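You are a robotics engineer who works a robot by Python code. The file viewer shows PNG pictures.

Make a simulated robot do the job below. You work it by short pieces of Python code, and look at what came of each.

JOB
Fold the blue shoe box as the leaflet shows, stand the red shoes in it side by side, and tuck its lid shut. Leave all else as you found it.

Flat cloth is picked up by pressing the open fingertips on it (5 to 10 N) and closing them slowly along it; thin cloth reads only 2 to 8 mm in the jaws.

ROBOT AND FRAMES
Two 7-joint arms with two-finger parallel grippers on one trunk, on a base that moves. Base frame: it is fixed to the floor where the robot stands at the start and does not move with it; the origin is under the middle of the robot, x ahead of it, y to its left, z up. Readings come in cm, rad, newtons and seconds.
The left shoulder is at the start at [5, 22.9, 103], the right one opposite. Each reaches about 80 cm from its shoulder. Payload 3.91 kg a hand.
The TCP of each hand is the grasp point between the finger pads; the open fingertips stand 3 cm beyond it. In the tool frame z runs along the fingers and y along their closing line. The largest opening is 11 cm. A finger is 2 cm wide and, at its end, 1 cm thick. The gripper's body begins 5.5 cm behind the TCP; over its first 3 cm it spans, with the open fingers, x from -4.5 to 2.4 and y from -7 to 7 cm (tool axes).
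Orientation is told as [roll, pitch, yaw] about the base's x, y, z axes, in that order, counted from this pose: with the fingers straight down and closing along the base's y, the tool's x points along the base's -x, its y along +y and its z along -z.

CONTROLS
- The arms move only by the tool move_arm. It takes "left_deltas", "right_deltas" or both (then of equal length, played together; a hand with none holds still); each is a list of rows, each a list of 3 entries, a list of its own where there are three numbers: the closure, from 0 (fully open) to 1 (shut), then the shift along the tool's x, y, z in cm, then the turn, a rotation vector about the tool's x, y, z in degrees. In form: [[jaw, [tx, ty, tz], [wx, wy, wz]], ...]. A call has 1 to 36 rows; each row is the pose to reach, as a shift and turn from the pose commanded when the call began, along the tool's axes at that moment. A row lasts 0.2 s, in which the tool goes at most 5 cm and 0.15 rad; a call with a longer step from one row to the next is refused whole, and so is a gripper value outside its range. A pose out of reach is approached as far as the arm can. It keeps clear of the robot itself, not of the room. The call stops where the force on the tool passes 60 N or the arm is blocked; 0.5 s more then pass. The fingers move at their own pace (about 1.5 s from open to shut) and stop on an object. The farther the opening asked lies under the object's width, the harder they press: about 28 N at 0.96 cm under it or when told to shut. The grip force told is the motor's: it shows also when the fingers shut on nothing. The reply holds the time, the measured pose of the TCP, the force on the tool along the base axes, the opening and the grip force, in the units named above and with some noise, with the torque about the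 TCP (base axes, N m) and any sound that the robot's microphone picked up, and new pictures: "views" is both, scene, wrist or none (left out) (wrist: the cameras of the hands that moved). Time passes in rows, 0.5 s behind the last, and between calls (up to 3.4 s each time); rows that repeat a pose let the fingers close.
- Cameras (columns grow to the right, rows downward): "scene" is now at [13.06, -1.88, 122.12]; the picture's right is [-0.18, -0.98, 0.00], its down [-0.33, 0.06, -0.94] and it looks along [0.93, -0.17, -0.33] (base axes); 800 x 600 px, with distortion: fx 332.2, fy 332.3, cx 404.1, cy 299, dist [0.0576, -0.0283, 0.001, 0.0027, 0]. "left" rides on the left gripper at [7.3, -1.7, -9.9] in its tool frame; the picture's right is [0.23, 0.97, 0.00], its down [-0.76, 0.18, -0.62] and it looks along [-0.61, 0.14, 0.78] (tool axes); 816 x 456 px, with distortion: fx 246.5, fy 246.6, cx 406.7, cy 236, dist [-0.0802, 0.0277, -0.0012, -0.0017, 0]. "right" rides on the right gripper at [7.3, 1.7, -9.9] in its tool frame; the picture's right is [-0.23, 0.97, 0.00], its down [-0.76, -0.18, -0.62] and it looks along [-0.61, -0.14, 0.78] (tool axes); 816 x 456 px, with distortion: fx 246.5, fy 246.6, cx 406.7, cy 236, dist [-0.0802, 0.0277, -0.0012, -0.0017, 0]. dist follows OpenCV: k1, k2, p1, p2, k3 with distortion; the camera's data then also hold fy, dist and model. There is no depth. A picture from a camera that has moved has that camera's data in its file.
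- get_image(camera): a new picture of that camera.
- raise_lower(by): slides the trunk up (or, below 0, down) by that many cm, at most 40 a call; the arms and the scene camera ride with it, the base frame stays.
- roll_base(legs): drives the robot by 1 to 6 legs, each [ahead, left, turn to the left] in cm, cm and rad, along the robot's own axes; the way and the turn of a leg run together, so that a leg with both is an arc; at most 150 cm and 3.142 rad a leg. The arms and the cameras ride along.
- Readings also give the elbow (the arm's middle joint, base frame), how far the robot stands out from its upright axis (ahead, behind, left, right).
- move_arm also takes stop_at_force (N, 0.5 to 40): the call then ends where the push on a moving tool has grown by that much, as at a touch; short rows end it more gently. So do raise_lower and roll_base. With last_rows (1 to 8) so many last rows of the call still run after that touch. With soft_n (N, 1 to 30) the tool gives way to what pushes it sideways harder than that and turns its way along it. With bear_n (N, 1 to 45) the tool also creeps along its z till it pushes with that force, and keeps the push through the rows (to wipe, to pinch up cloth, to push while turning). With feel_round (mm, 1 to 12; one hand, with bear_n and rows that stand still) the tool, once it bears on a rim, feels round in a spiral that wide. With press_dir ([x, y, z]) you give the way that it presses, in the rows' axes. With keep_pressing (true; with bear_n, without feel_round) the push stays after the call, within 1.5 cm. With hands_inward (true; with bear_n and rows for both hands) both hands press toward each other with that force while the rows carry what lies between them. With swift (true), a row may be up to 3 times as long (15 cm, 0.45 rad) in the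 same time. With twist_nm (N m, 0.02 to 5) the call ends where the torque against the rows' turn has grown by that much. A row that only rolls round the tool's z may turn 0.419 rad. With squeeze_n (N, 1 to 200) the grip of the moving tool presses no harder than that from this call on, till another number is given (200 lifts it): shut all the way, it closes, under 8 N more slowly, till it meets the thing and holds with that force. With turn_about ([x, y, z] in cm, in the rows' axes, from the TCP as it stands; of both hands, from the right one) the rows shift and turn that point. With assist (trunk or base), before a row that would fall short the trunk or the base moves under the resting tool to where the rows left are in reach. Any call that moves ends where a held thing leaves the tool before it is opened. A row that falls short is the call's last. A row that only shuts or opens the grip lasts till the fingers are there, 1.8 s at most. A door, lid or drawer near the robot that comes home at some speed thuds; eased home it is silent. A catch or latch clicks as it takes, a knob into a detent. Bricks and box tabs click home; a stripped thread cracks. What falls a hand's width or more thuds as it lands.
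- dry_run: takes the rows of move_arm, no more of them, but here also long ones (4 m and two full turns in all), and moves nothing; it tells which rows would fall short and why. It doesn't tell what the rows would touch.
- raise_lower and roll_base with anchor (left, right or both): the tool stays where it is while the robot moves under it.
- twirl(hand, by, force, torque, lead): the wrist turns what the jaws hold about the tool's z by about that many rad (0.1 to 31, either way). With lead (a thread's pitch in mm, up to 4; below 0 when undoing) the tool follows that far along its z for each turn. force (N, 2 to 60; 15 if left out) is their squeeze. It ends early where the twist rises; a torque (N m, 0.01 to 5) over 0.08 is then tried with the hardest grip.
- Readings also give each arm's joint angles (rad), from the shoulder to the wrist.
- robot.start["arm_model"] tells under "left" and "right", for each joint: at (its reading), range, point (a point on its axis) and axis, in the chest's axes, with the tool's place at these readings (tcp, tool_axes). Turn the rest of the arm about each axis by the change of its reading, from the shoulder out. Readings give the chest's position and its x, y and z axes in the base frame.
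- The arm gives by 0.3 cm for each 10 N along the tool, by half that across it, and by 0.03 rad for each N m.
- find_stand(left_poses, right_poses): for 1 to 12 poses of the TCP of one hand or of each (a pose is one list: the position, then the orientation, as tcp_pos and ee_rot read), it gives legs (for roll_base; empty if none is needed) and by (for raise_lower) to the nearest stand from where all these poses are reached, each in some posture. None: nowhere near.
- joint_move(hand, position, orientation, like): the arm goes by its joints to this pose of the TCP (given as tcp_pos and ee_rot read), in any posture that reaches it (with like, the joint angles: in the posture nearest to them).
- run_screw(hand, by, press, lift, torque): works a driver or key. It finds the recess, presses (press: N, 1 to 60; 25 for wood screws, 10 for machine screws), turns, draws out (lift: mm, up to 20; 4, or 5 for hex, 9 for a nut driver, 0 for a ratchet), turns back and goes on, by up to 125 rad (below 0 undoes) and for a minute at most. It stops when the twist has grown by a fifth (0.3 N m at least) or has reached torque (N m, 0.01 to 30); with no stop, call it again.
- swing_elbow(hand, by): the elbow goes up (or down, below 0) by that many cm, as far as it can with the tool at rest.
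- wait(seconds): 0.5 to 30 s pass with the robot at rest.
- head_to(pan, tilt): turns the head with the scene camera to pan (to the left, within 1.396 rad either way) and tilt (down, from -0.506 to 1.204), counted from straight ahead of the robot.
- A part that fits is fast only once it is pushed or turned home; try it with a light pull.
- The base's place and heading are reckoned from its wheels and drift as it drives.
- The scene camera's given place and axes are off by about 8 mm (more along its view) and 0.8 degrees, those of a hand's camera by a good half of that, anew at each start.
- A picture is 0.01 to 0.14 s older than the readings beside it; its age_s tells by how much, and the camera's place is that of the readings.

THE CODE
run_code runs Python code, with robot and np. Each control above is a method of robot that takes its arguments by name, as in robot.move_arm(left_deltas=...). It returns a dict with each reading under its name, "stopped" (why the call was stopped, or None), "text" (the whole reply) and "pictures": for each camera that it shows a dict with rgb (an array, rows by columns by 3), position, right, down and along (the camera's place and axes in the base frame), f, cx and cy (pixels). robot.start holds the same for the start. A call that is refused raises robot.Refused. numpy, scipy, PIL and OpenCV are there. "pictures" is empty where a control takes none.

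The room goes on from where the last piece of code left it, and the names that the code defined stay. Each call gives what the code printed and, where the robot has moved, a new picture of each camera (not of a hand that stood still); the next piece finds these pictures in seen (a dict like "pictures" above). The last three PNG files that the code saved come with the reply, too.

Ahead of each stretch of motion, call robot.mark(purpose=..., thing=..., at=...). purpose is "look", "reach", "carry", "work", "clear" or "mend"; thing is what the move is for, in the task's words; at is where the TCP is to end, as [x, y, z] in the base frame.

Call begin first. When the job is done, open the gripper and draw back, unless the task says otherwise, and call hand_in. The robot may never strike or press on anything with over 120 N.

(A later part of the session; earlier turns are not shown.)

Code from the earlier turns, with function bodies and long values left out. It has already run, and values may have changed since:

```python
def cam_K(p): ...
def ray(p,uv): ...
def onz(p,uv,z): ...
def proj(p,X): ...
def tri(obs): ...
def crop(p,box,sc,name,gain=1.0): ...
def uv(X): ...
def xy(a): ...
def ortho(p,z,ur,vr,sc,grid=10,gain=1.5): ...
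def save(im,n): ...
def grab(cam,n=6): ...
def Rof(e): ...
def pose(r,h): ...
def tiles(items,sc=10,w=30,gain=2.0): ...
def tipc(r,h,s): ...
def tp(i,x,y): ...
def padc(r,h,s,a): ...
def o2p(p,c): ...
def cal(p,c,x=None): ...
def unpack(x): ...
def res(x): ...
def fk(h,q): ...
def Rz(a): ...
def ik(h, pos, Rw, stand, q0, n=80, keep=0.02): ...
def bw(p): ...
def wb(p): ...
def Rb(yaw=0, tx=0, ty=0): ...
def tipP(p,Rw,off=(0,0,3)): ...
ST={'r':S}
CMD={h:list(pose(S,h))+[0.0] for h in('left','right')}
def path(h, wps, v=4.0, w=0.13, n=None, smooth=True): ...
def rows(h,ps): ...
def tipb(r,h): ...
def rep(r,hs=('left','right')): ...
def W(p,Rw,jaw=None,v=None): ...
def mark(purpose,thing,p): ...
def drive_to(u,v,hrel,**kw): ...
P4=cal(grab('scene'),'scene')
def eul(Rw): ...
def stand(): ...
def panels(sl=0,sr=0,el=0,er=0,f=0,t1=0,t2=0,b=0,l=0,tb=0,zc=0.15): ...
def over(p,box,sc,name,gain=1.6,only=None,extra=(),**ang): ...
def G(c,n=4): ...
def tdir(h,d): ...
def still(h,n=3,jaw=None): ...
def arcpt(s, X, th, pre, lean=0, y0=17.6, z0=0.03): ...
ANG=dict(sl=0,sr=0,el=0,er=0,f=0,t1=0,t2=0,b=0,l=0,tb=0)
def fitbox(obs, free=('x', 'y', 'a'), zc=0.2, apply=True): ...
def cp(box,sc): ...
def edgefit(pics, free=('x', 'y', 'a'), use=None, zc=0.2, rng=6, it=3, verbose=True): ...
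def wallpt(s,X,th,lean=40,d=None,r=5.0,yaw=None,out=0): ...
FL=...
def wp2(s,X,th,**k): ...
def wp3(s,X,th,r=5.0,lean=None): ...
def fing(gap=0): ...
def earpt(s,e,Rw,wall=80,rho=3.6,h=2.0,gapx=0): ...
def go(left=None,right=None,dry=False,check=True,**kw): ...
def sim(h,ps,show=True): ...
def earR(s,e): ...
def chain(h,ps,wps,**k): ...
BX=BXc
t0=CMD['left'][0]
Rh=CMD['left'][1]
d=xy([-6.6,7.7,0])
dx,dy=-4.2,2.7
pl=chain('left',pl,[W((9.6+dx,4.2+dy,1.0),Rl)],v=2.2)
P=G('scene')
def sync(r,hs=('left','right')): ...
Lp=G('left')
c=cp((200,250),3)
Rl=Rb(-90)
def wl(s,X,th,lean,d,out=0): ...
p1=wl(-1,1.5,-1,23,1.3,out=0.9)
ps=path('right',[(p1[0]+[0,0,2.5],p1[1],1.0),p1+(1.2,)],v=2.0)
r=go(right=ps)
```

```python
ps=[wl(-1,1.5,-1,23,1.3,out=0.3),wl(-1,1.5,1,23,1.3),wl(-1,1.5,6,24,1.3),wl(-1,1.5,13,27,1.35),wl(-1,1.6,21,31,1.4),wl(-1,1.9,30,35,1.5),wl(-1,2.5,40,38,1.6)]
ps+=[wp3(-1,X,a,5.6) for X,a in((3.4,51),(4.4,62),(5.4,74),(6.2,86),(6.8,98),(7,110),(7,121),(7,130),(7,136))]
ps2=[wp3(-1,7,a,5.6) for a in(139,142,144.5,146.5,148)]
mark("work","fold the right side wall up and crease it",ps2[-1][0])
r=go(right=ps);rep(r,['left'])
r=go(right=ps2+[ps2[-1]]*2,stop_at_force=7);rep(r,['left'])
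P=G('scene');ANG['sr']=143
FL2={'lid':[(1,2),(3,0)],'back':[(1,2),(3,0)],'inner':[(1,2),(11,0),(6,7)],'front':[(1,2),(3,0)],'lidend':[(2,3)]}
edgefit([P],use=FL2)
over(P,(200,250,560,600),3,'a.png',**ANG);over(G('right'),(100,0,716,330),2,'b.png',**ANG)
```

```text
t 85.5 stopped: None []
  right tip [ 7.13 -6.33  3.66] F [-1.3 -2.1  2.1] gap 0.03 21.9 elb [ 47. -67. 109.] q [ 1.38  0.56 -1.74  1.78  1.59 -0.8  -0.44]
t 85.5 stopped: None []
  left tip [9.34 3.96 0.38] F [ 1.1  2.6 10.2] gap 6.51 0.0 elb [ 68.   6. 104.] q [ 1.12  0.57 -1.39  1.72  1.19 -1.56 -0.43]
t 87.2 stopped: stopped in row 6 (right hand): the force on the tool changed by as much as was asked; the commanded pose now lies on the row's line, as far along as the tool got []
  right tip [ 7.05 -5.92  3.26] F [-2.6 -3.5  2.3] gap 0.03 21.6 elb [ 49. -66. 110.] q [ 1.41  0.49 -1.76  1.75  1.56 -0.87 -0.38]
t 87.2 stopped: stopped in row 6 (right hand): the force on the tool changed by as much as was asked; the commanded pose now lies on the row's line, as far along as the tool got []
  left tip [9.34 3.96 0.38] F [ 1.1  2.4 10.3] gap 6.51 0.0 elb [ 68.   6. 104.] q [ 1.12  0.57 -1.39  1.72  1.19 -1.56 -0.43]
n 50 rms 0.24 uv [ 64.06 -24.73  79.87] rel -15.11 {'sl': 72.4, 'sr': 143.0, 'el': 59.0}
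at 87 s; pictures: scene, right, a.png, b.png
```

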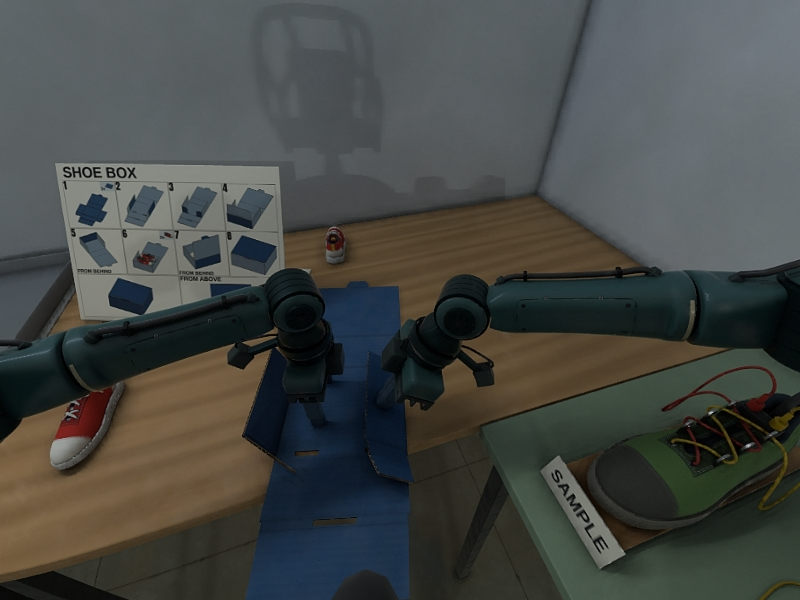

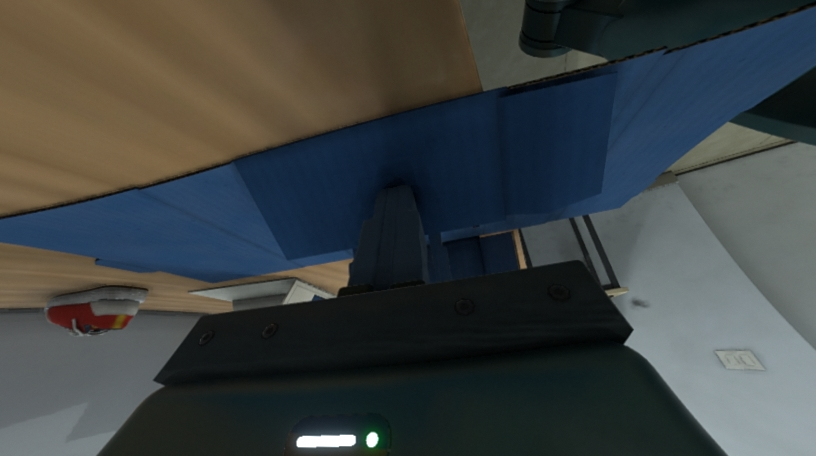

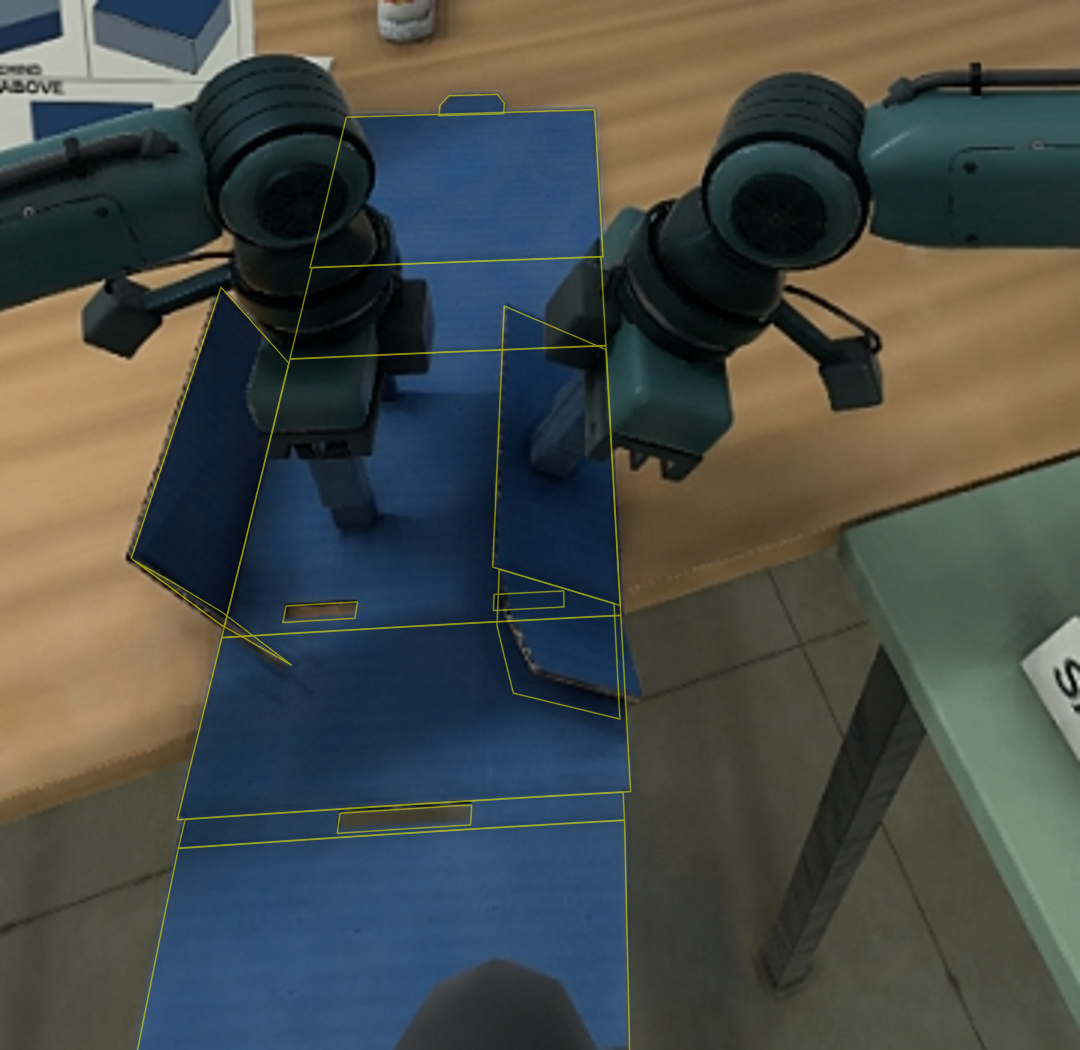

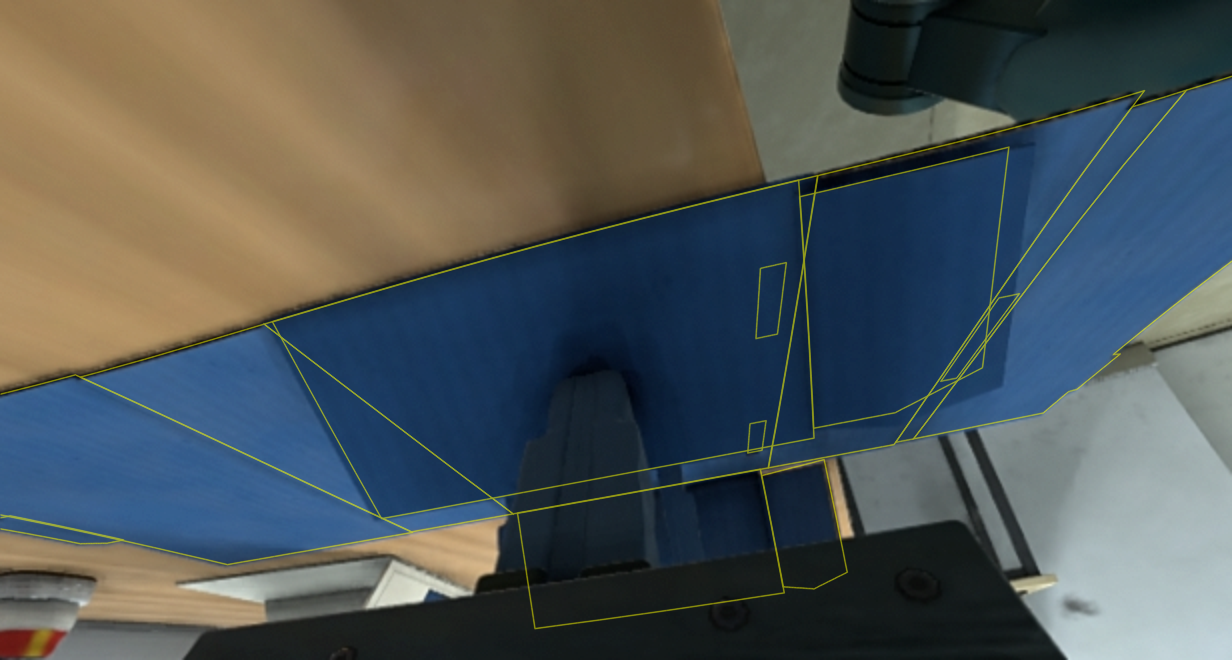

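```python
mark("work","right side wall: hold the crease",CMD['right'][0])
for k in range(3):
    r=robot.wait(seconds=2);ST['r']=r
    print(r['time'],(np.array(r['right_ft_force'])@Rz(BX['a'])).round(2),tipb(r,'right').round(2),r.get('right_mean force'))
```

```text
89.2 [-2.71 -4.72  1.9 ] [ 6.84 -6.01  3.26] [-1.06, -4.07, 1.89]
91.2 [-1.9  -4.75  2.8 ] [ 6.84 -6.01  3.26] [-1.08, -4.02, 2.0]
93.2 [-1.92 -3.64  2.3 ] [ 6.84 -6.01  3.26] [-1.06, -4.09, 2.2]
at 93 s; pictures: scene
```

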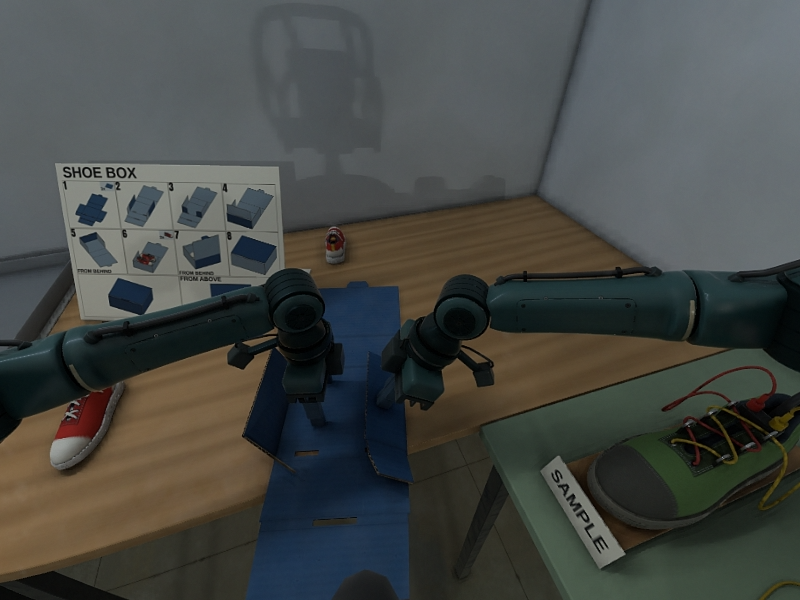

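```python
sync(ST['r'],['right']);CMD['right'][2]=1.0
ps=[wp3(-1,X,a,5.6) for X,a in((6.9,138),(6.8,128),(6.4,116),(5.7,103),(4.6,90),(3.0,78))]
ps=chain('right',ps,[W((0.8,-13.2,4.2),Rb(90,37)),W((-1.8,-13.4,3.0),Rb(90,32)),earpt(-1,-17,earR(-1,-17),77,h=2.3)],v=1.6)
mark("reach","right ear",ps[-1][0])
r=go(right=ps)
P=G('scene');Rp=G('right');ANG.update(sr=77,er=-8)
edgefit([P],use=FL2)
over(P,(230,320,500,560),4.2,'a.png',**ANG);over(Rp,(100,0,716,330),2,'b.png',**ANG)
```

```text
t 95.9 stopped: None []
  right tip [ -2.44 -12.31   2.16] F [0.  0.3 0.1] gap 0.03 21.5 elb [ 42. -71. 109.] q [ 1.33  0.78 -1.79  2.15  1.33 -0.86 -0.24]
n 56 rms 0.22 uv [ 64.05 -24.73  79.87] rel -15.13 {'sl': 72.4, 'sr': 77.0, 'el': 59.0, 'er': -8.0}
at 96 s; pictures: scene, right, a.png, b.png
```

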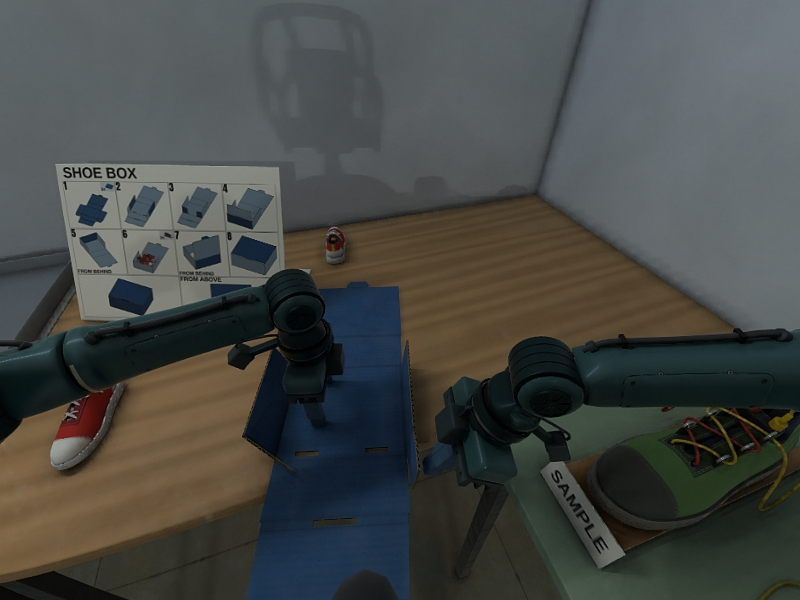

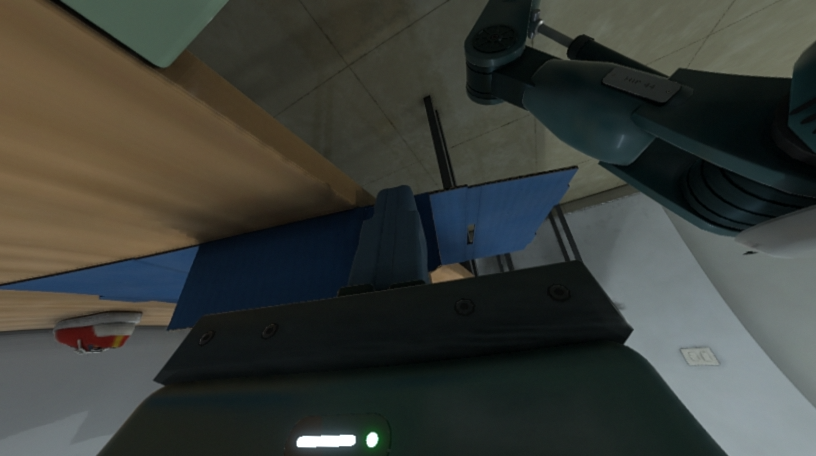

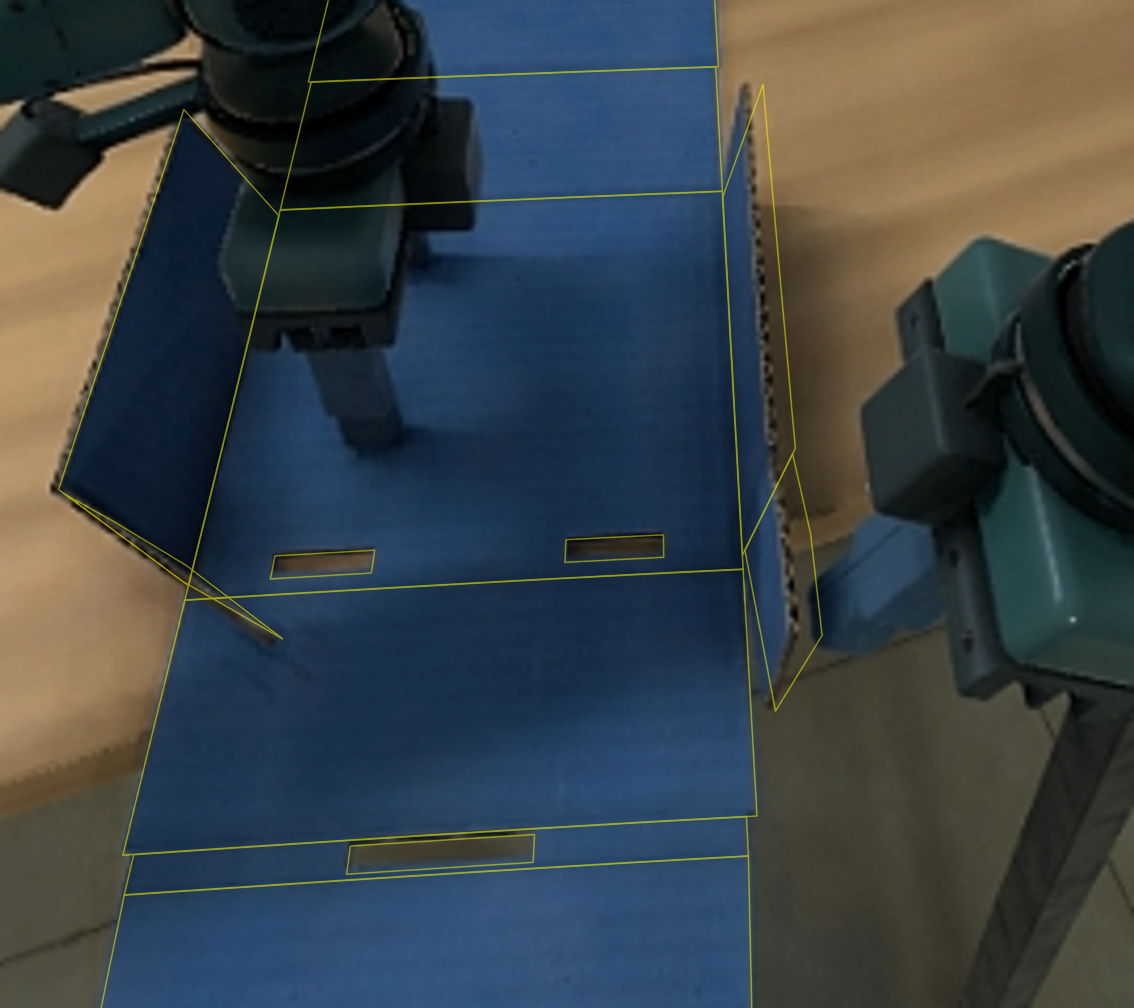

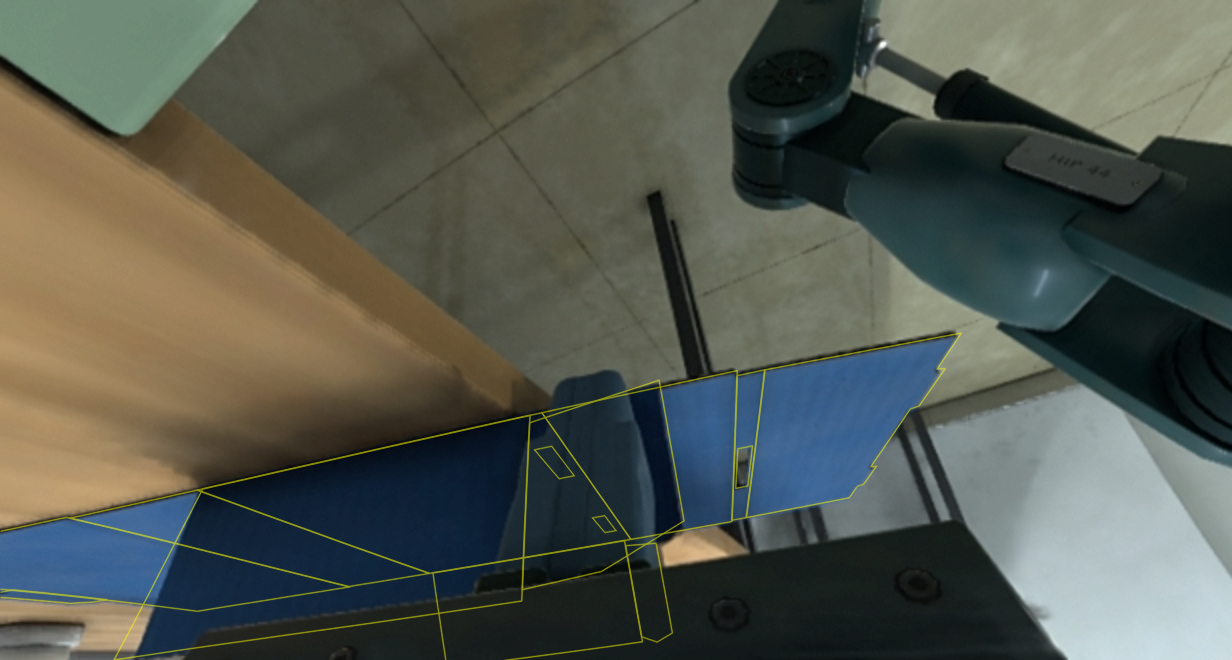

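```python
ANG.update(sr=82.5)
def earR(s,e): return Rb(-90*s,-s*np.interp(e,[0,15,45,90,135],[28,25,18,9,1]),np.interp(e,[0,28,45,90,135],[0,2,5,13,13]))
ps=[earpt(-1,e,earR(-1,e),w,h=2.1) for e,w in((-6,82),(8,83),(23,84),(39,85),(55,85),(71,85),(87,84),(102,83),(116,82),(128,82),(138,82),(145,82),(149,82))]
mark("work","fold the right ear in",ps[-1][0])
r=go(right=ps+[ps[-1]]*12);rep(r,['left'])
Rp=G('right');ANG.update(er=147,sr=83)
over(Rp,(100,0,716,330),2,'b.png',**ANG)
bk=[earpt(-1,e,earR(-1,e),w,h=2.1) for e,w in((144,82),(133,82),(119,83),(104,83),(88,83),(73,83),(60,83))]
mark("clear","right ear",bk[-1][0])
r=go(right=bk)
P=G('scene');Rp=G('right');ANG.update(er=80)
edgefit([P],use=FL2)
over(P,(230,320,500,560),4.2,'a.png',**ANG);over(Rp,(100,0,716,330),2,'c.png',**ANG)
```

```text
t 101.0 stopped: None ['left_mean force: [2.82, 1.08, 10.84]', 'right_mean force: [-5.25, 0.1, -0.85]']
  right tip [ 2.49 -6.52  2.09] F [-4.7  1.2  0.2] gap 0.03 22.2 elb [ 54. -59. 110.] q [ 1.45  0.23 -1.83  1.91  1.13 -1.35  0.17]
t 101.0 stopped: None ['left_mean force: [2.82, 1.08, 10.84]', 'right_mean force: [-5.25, 0.1, -0.85]']
  left tip [9.29 3.67 0.37] F [ 3.2  0.5 11.2] gap 6.46 0.1 elb [ 67.   6. 103.] q [ 1.12  0.57 -1.39  1.72  1.19 -1.56 -0.43]
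t 102.8 stopped: None []
  right tip [-2.64 -7.33  2.  ] F [ 0.1 -0.9  1.1] gap 0.03 22.3 elb [ 50. -65. 109.] q [ 1.38  0.45 -1.82  2.14  1.06 -1.15  0.2 ]
numpy/_core/fromnumeric.py:3860: RuntimeWarning: Mean of empty slice.
  return _methods._mean(a, axis=axis, dtype=dtype,
numpy/_core/_methods.py:144: RuntimeWarning: invalid value encountered in scalar divide
  ret = ret.dtype.type(ret / rcount)
n 0 rms nan uv [ 64.01 -24.88  79.87] rel -15.1 {'sl': 72.4, 'sr': 83.0, 'el': 59.0, 'er': 80.0}
at 103 s; pictures: scene, right, b.png, a.png, c.png
```

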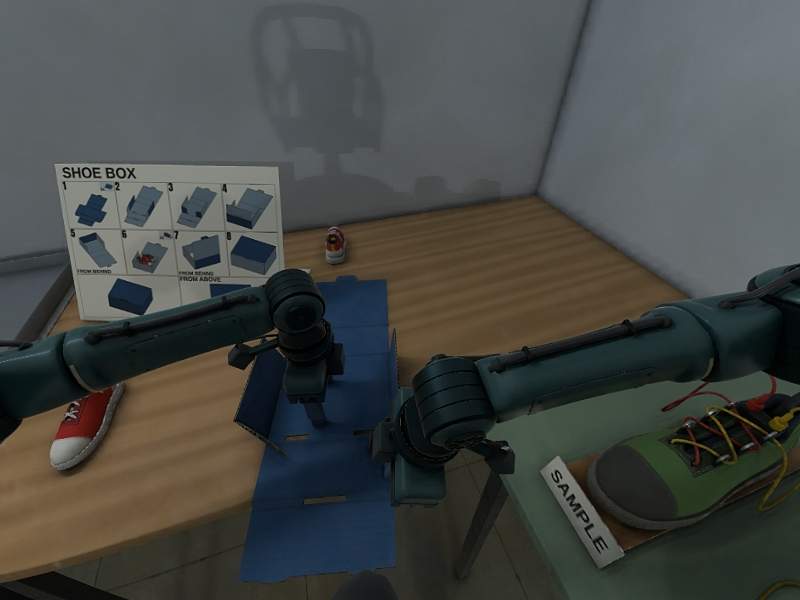

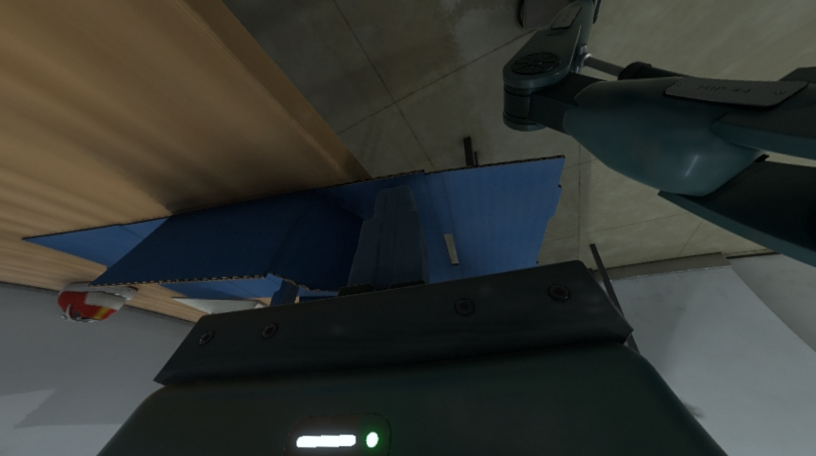

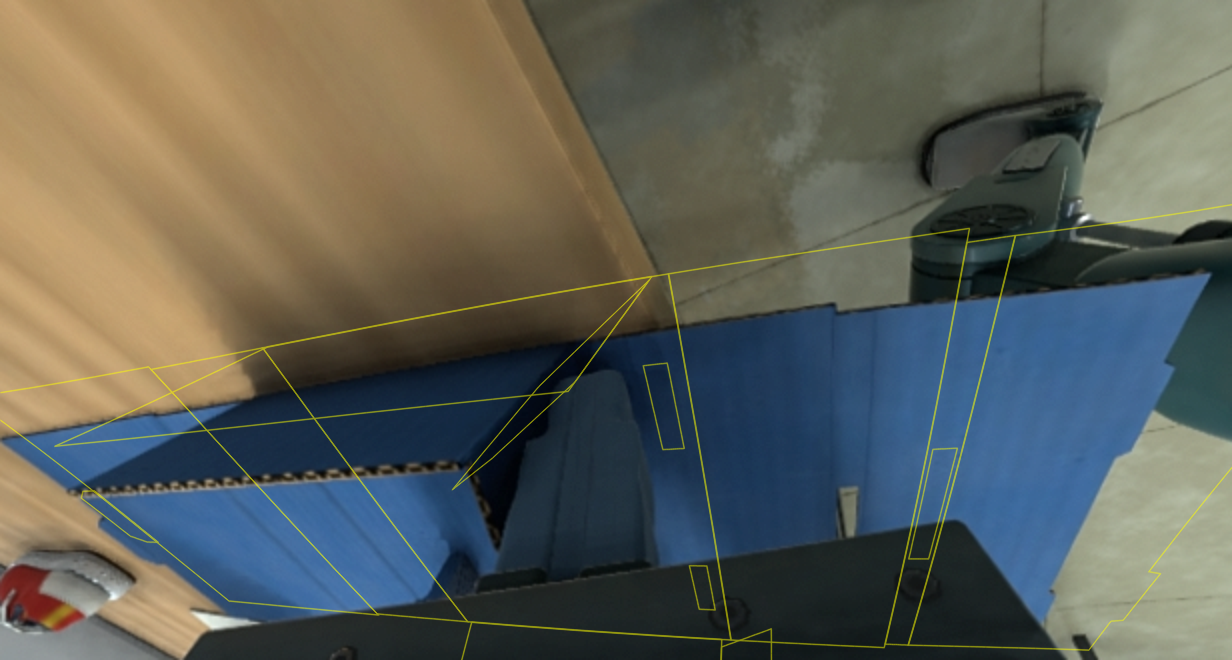

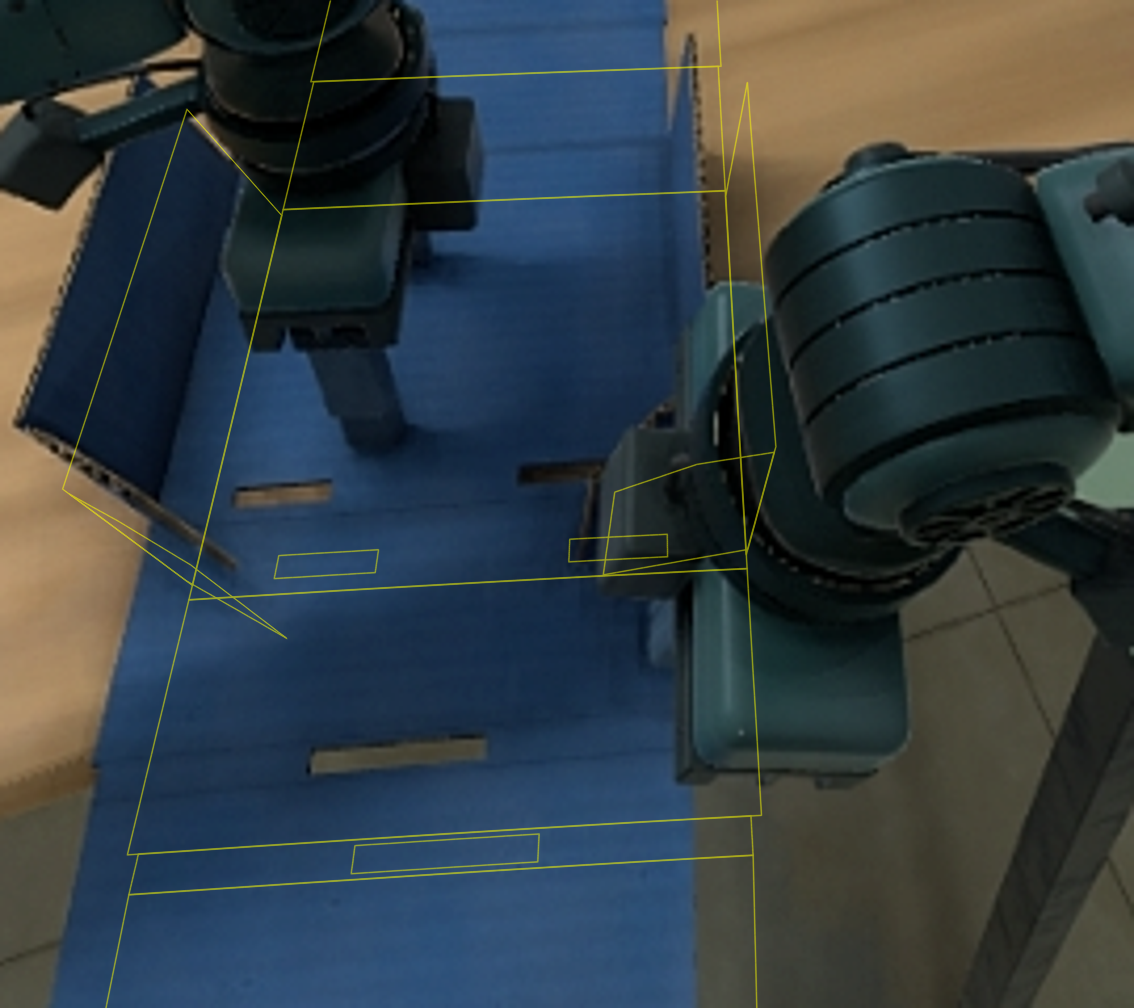

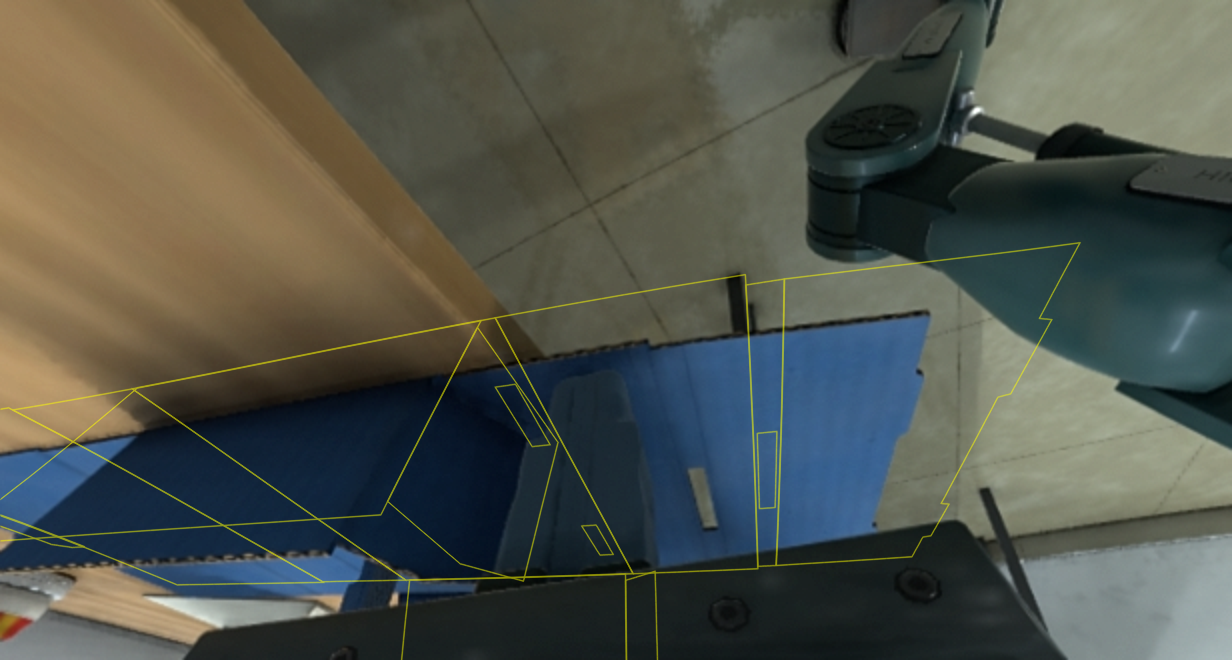

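```python
c=cp((230,320),4.2)
fitbox([(P,'slotl',[0,1,2,3],c(283,493)),(P,'slot',[0,1,2,3],c(398,755)),(P,'lid',3,(386.5,279.5)),(P,'inner',2,(240.5,581))])
edgefit([P],use=FL2)
c2=cp((100,0),2)
fitbox([(P,'sidel',1,c(18,424)),(P,'earl',3,c(237,568)),(P,'sider',2,c(691,35)),(Rp,'sider',2,(92,283)),(Rp,'sider',1,c2(335,552))],free=('sl','el','sr'))
ANG['er']=55
print(uv(bw([[38.65,9.55,0]])));rep(ST['r'])
Lp=G('left')
over(P,(200,250,500,600),3.3,'a.png',**ANG);over(Rp,(100,100,716,330),2,'b.png',gain=2.2,**ANG);over(Lp,(0,0,816,330),1.5,'c.png',**ANG)
```

```text
res [ 0.8 -0.2  0.9 -0.4 -0.2 -0.7 -2.5  0.5]
uv [ 67.09 -23.81  79.87] rel -13.71 {'sl': 72.4, 'sr': 83.0, 'el': 59.0, 'er': 80.0, 'f': 0.0, 't1': 0.0, 't2': 0.0, 'b': 0.0, 'l': 0.0, 'tb': 0.0}
n 58 rms 0.23 uv [ 67.08 -23.68  79.87] rel -13.55 {'sl': 72.4, 'sr': 83.0, 'el': 59.0, 'er': 80.0}
res [24.8 -4.1 -2.  -9.6 -1.3 -1.2 -0.7  6.9 -1.7  4.8]
uv [ 67.08 -23.68  79.87] rel -13.55 {'sl': 97.6, 'sr': 82.9, 'el': 48.4, 'er': 80.0, 'f': 0.0, 't1': 0.0, 't2': 0.0, 'b': 0.0, 'l': 0.0, 'tb': 0.0}
[[106.896 -23.457  79.87 ]]
t 102.8 stopped: None []
  left tip [6.68 1.69 0.37] F [ 0.4 -1.6  9.8] gap 6.46 0.2 elb [ 67.   6. 103.] q [ 1.12  0.57 -1.39  1.72  1.19 -1.56 -0.43]
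  right tip [-5.55 -8.99  2.  ] F [ 0.1 -0.9  1.1] gap 0.03 22.3 elb [ 50. -65. 109.] q [ 1.38  0.45 -1.82  2.14  1.06 -1.15  0.2 ]
at 103 s; pictures: a.png, b.png, c.png
```

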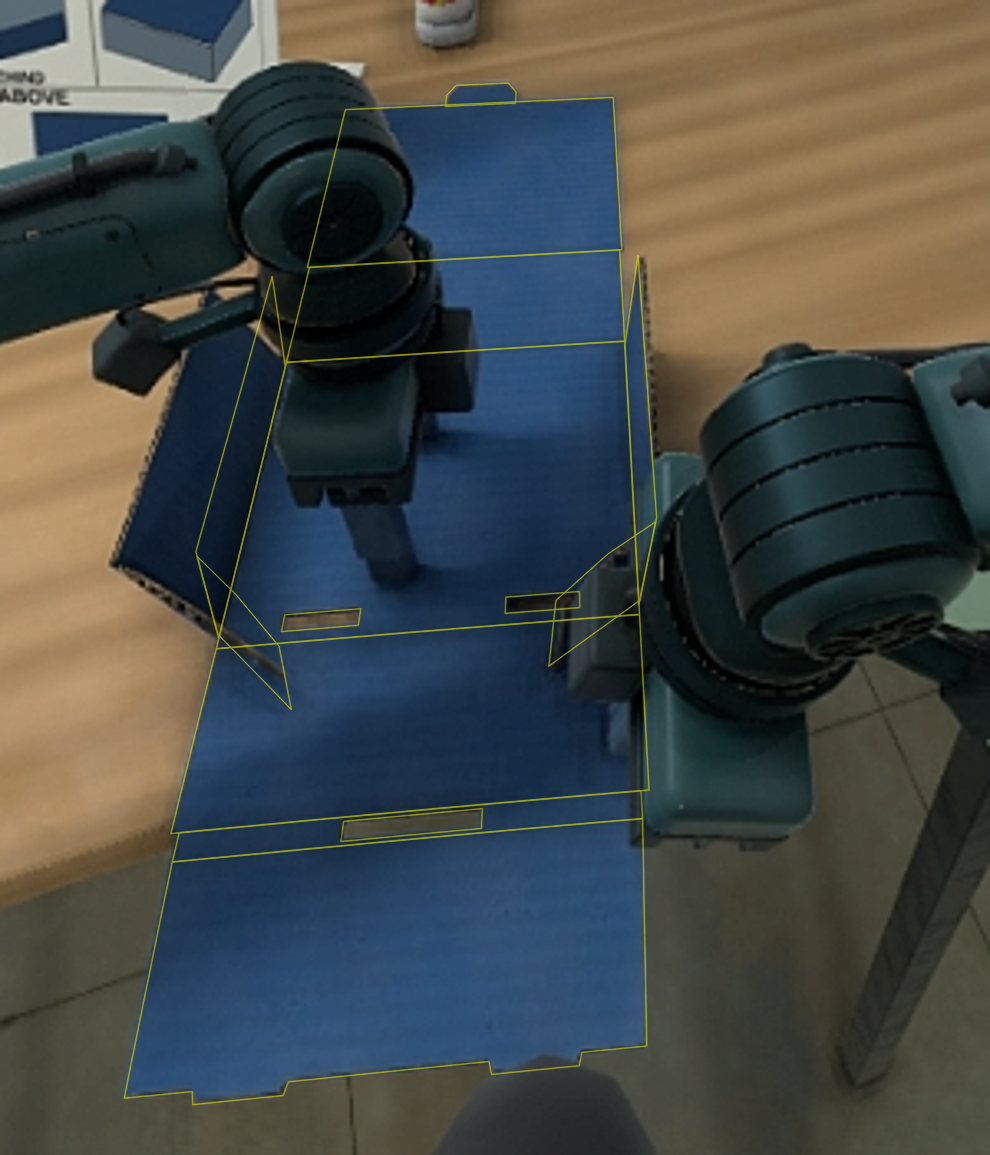

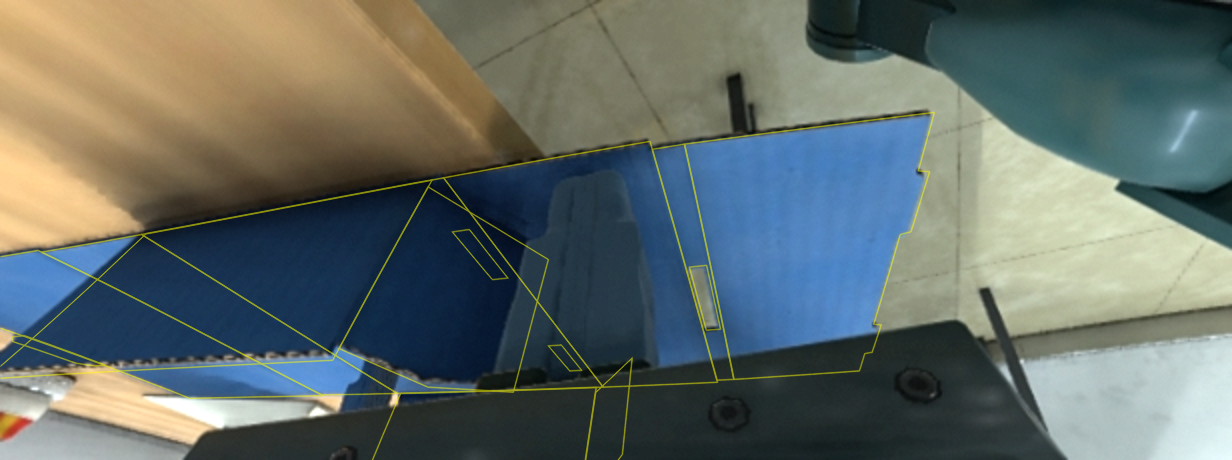

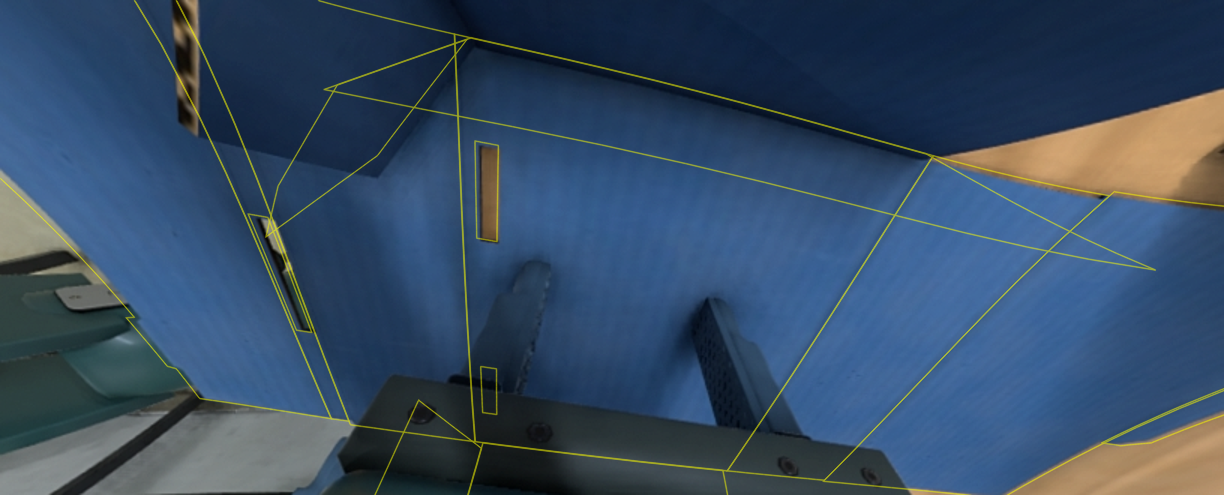

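```python
ANG.update(sl=72.4,el=59,er=55)
d=np.abs(P['rgb'].astype(int)-P4['rgb']).clip(0,80).astype(np.uint8)
sync(ST['r'],['left']);CMD['left'][2]=0.41
Rl=Rb(-90)
pl=path('left',[W((7,1.7,1.1),Rb(-91),0.4),W((15,2.6,1.5),Rl,0.25),W((17.3,3,0.8),Rl,0.2)],v=2.4)
mark("reach","hold the blue shoe box at the back of its floor",pl[-1][0])
r=go(left=pl)
r=go(left=path('left',[W((17.3,3,0.1),Rl)],v=0.18),stop_at_force=4)
mark("work","hold the blue shoe box floor down",CMD['left'][0])
r=go(left=still('left',5),bear_n=25,press_dir=tdir('left',(0,0,-1)),keep_pressing=True)
P=G('scene');edgefit([P],use=FL2)
crop(P,(200,200,420,340),5,'a.png',1.6);crop(P4,(200,200,420,340),5,'b.png',1.6)
over(G('left'),(0,0,816,330),1.5,'c.png',**ANG)
```

```text
t 104.3 stopped: None []
  left tip [16.89  2.96  0.86] F [-0.3  0.2 -0.8] gap 8.79 0.2 elb [ 69.   1. 105.] q [ 1.2   0.42 -1.34  1.25  1.23 -1.52 -0.72]
t 105.6 stopped: stopped in row 4 (left hand): the force on the tool changed by as much as was asked; the commanded pose now lies on the row's line, as far along as the tool got []
  left tip [16.95  3.    0.48] F [-0.2 -0.3  0.4] gap 8.79 0.1 elb [ 69.   1. 104.] q [ 1.19  0.42 -1.34  1.25  1.22 -1.52 -0.73]
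t 106.7 stopped: None ['left_mean force: [-2.67, 0.04, 17.98]', 'right_mean force: [0.04, 0.01, 0.34]']
  left tip [16.96  3.    0.44] F [-4.   1.3 26.6] gap 8.78 0.3 elb [ 69.   1. 104.] q [ 1.19  0.42 -1.34  1.23  1.22 -1.52 -0.74]
n 61 rms 0.33 uv [ 67.1  -23.7   79.87] rel -13.62 {'sl': 72.4, 'sr': 82.9, 'el': 59.0, 'er': 55.0}
at 107 s; pictures: scene, left, a.png, b.png, c.png
```

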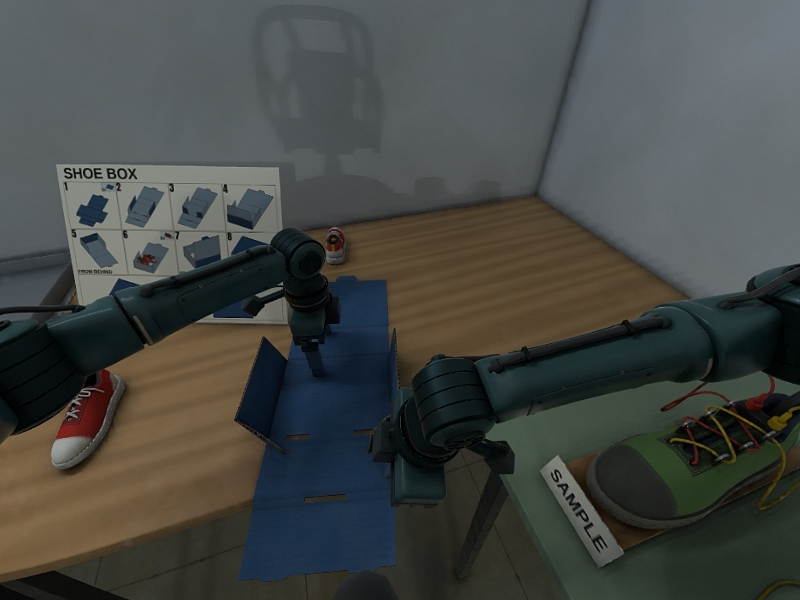

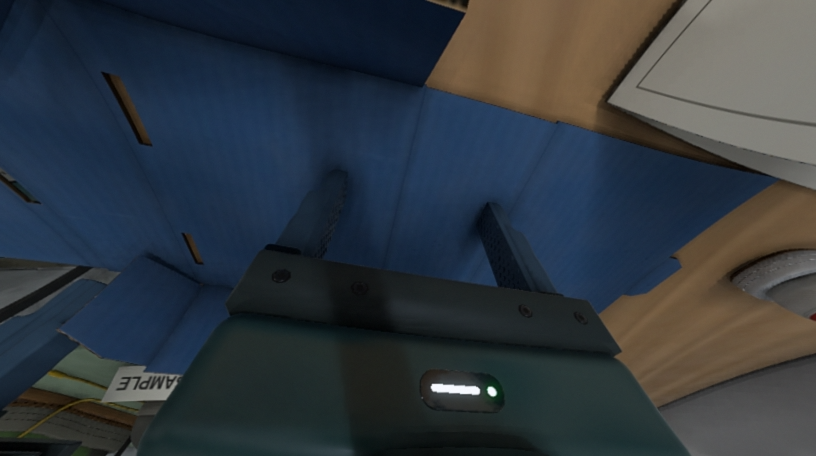

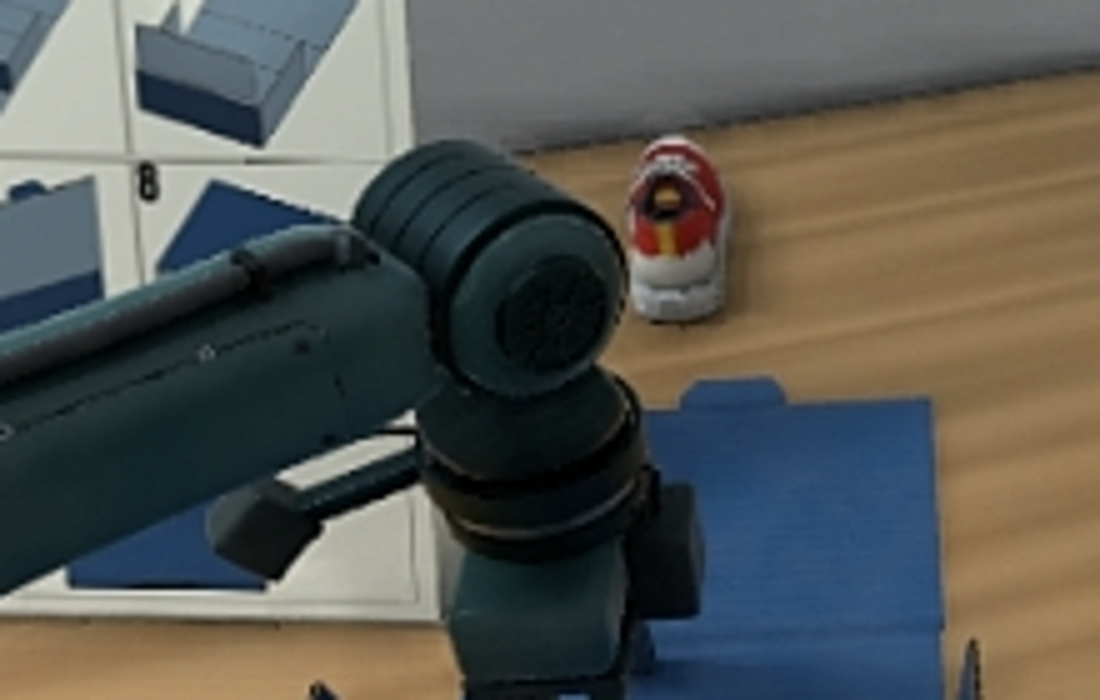

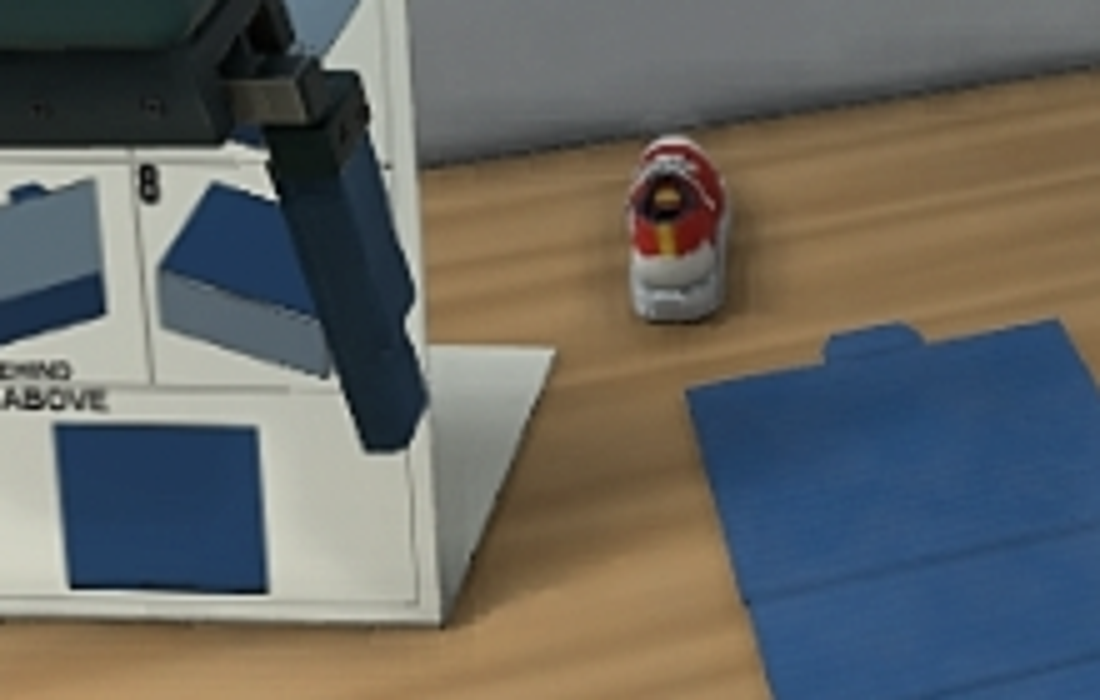

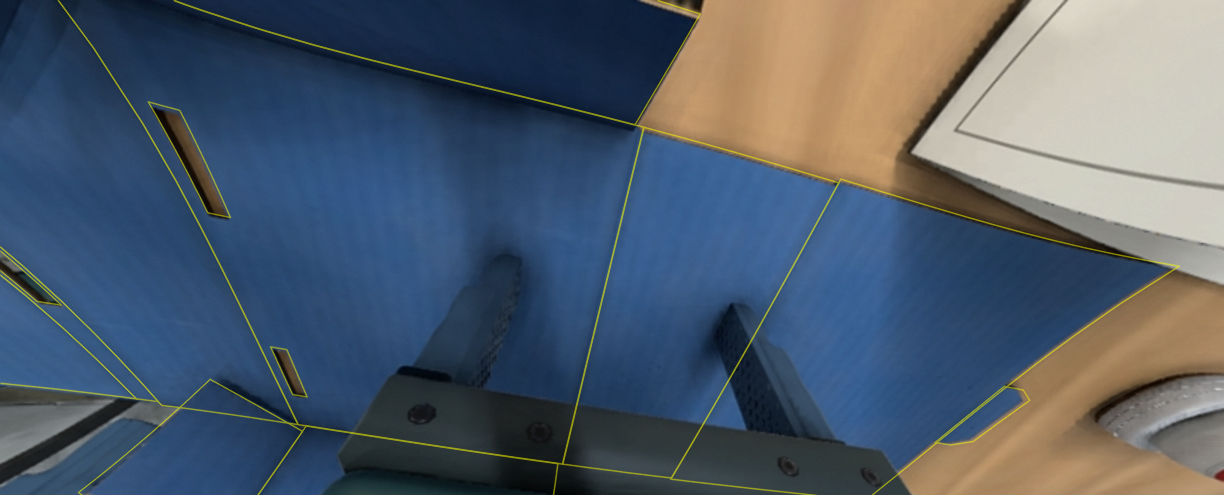

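```python
sync(ST['r'],['right']);CMD['right'][2]=1.0
p0=earpt(-1,50,earR(-1,55),83,h=2.4,rho=3.8)
ps=path('right',[p0],v=1.3)
ps+=[earpt(-1,e,earR(-1,e),w,h=2.4,rho=3.8) for e,w in((62,83),(75,83),(88,83),(101,83),(114,82),(126,82),(136,82),(144,82),(149,82))]
mark("work","fold the right ear in",ps[-1][0])
r=go(right=ps+[ps[-1]]*2,stop_at_force=4);rep(r,['left'])
P=G('scene');edgefit([P],use=FL2)
ANG.update(er=147)
over(G('right'),(100,100,716,330),2,'b.png',gain=2.0,**ANG);over(G('left'),(0,180,400,456),3,'c.png',**ANG)
```

```text
t 112.0 stopped: None ['left_mean force: [-4.8, 0.71, 24.92]', 'right_mean force: [-1.03, -0.04, 0.19]']
  right tip [ 3.22 -6.44  2.36] F [-0.4  0.6  1.4] gap 0.03 21.8 elb [ 55. -58. 111.] q [ 1.46  0.18 -1.81  1.75  1.18 -1.32  0.03]
t 112.0 stopped: None ['left_mean force: [-4.8, 0.71, 24.92]', 'right_mean force: [-1.03, -0.04, 0.19]']
  left tip [16.94  3.03  0.44] F [-4.7  1.9 25.6] gap 8.78 0.3 elb [ 69.   1. 104.] q [ 1.19  0.42 -1.34  1.23  1.22 -1.52 -0.74]
n 58 rms 0.35 uv [ 67.11 -23.71  79.87] rel -13.65 {'sl': 72.4, 'sr': 82.9, 'el': 59.0, 'er': 55.0}
at 112 s; pictures: scene, right, b.png, c.png
```

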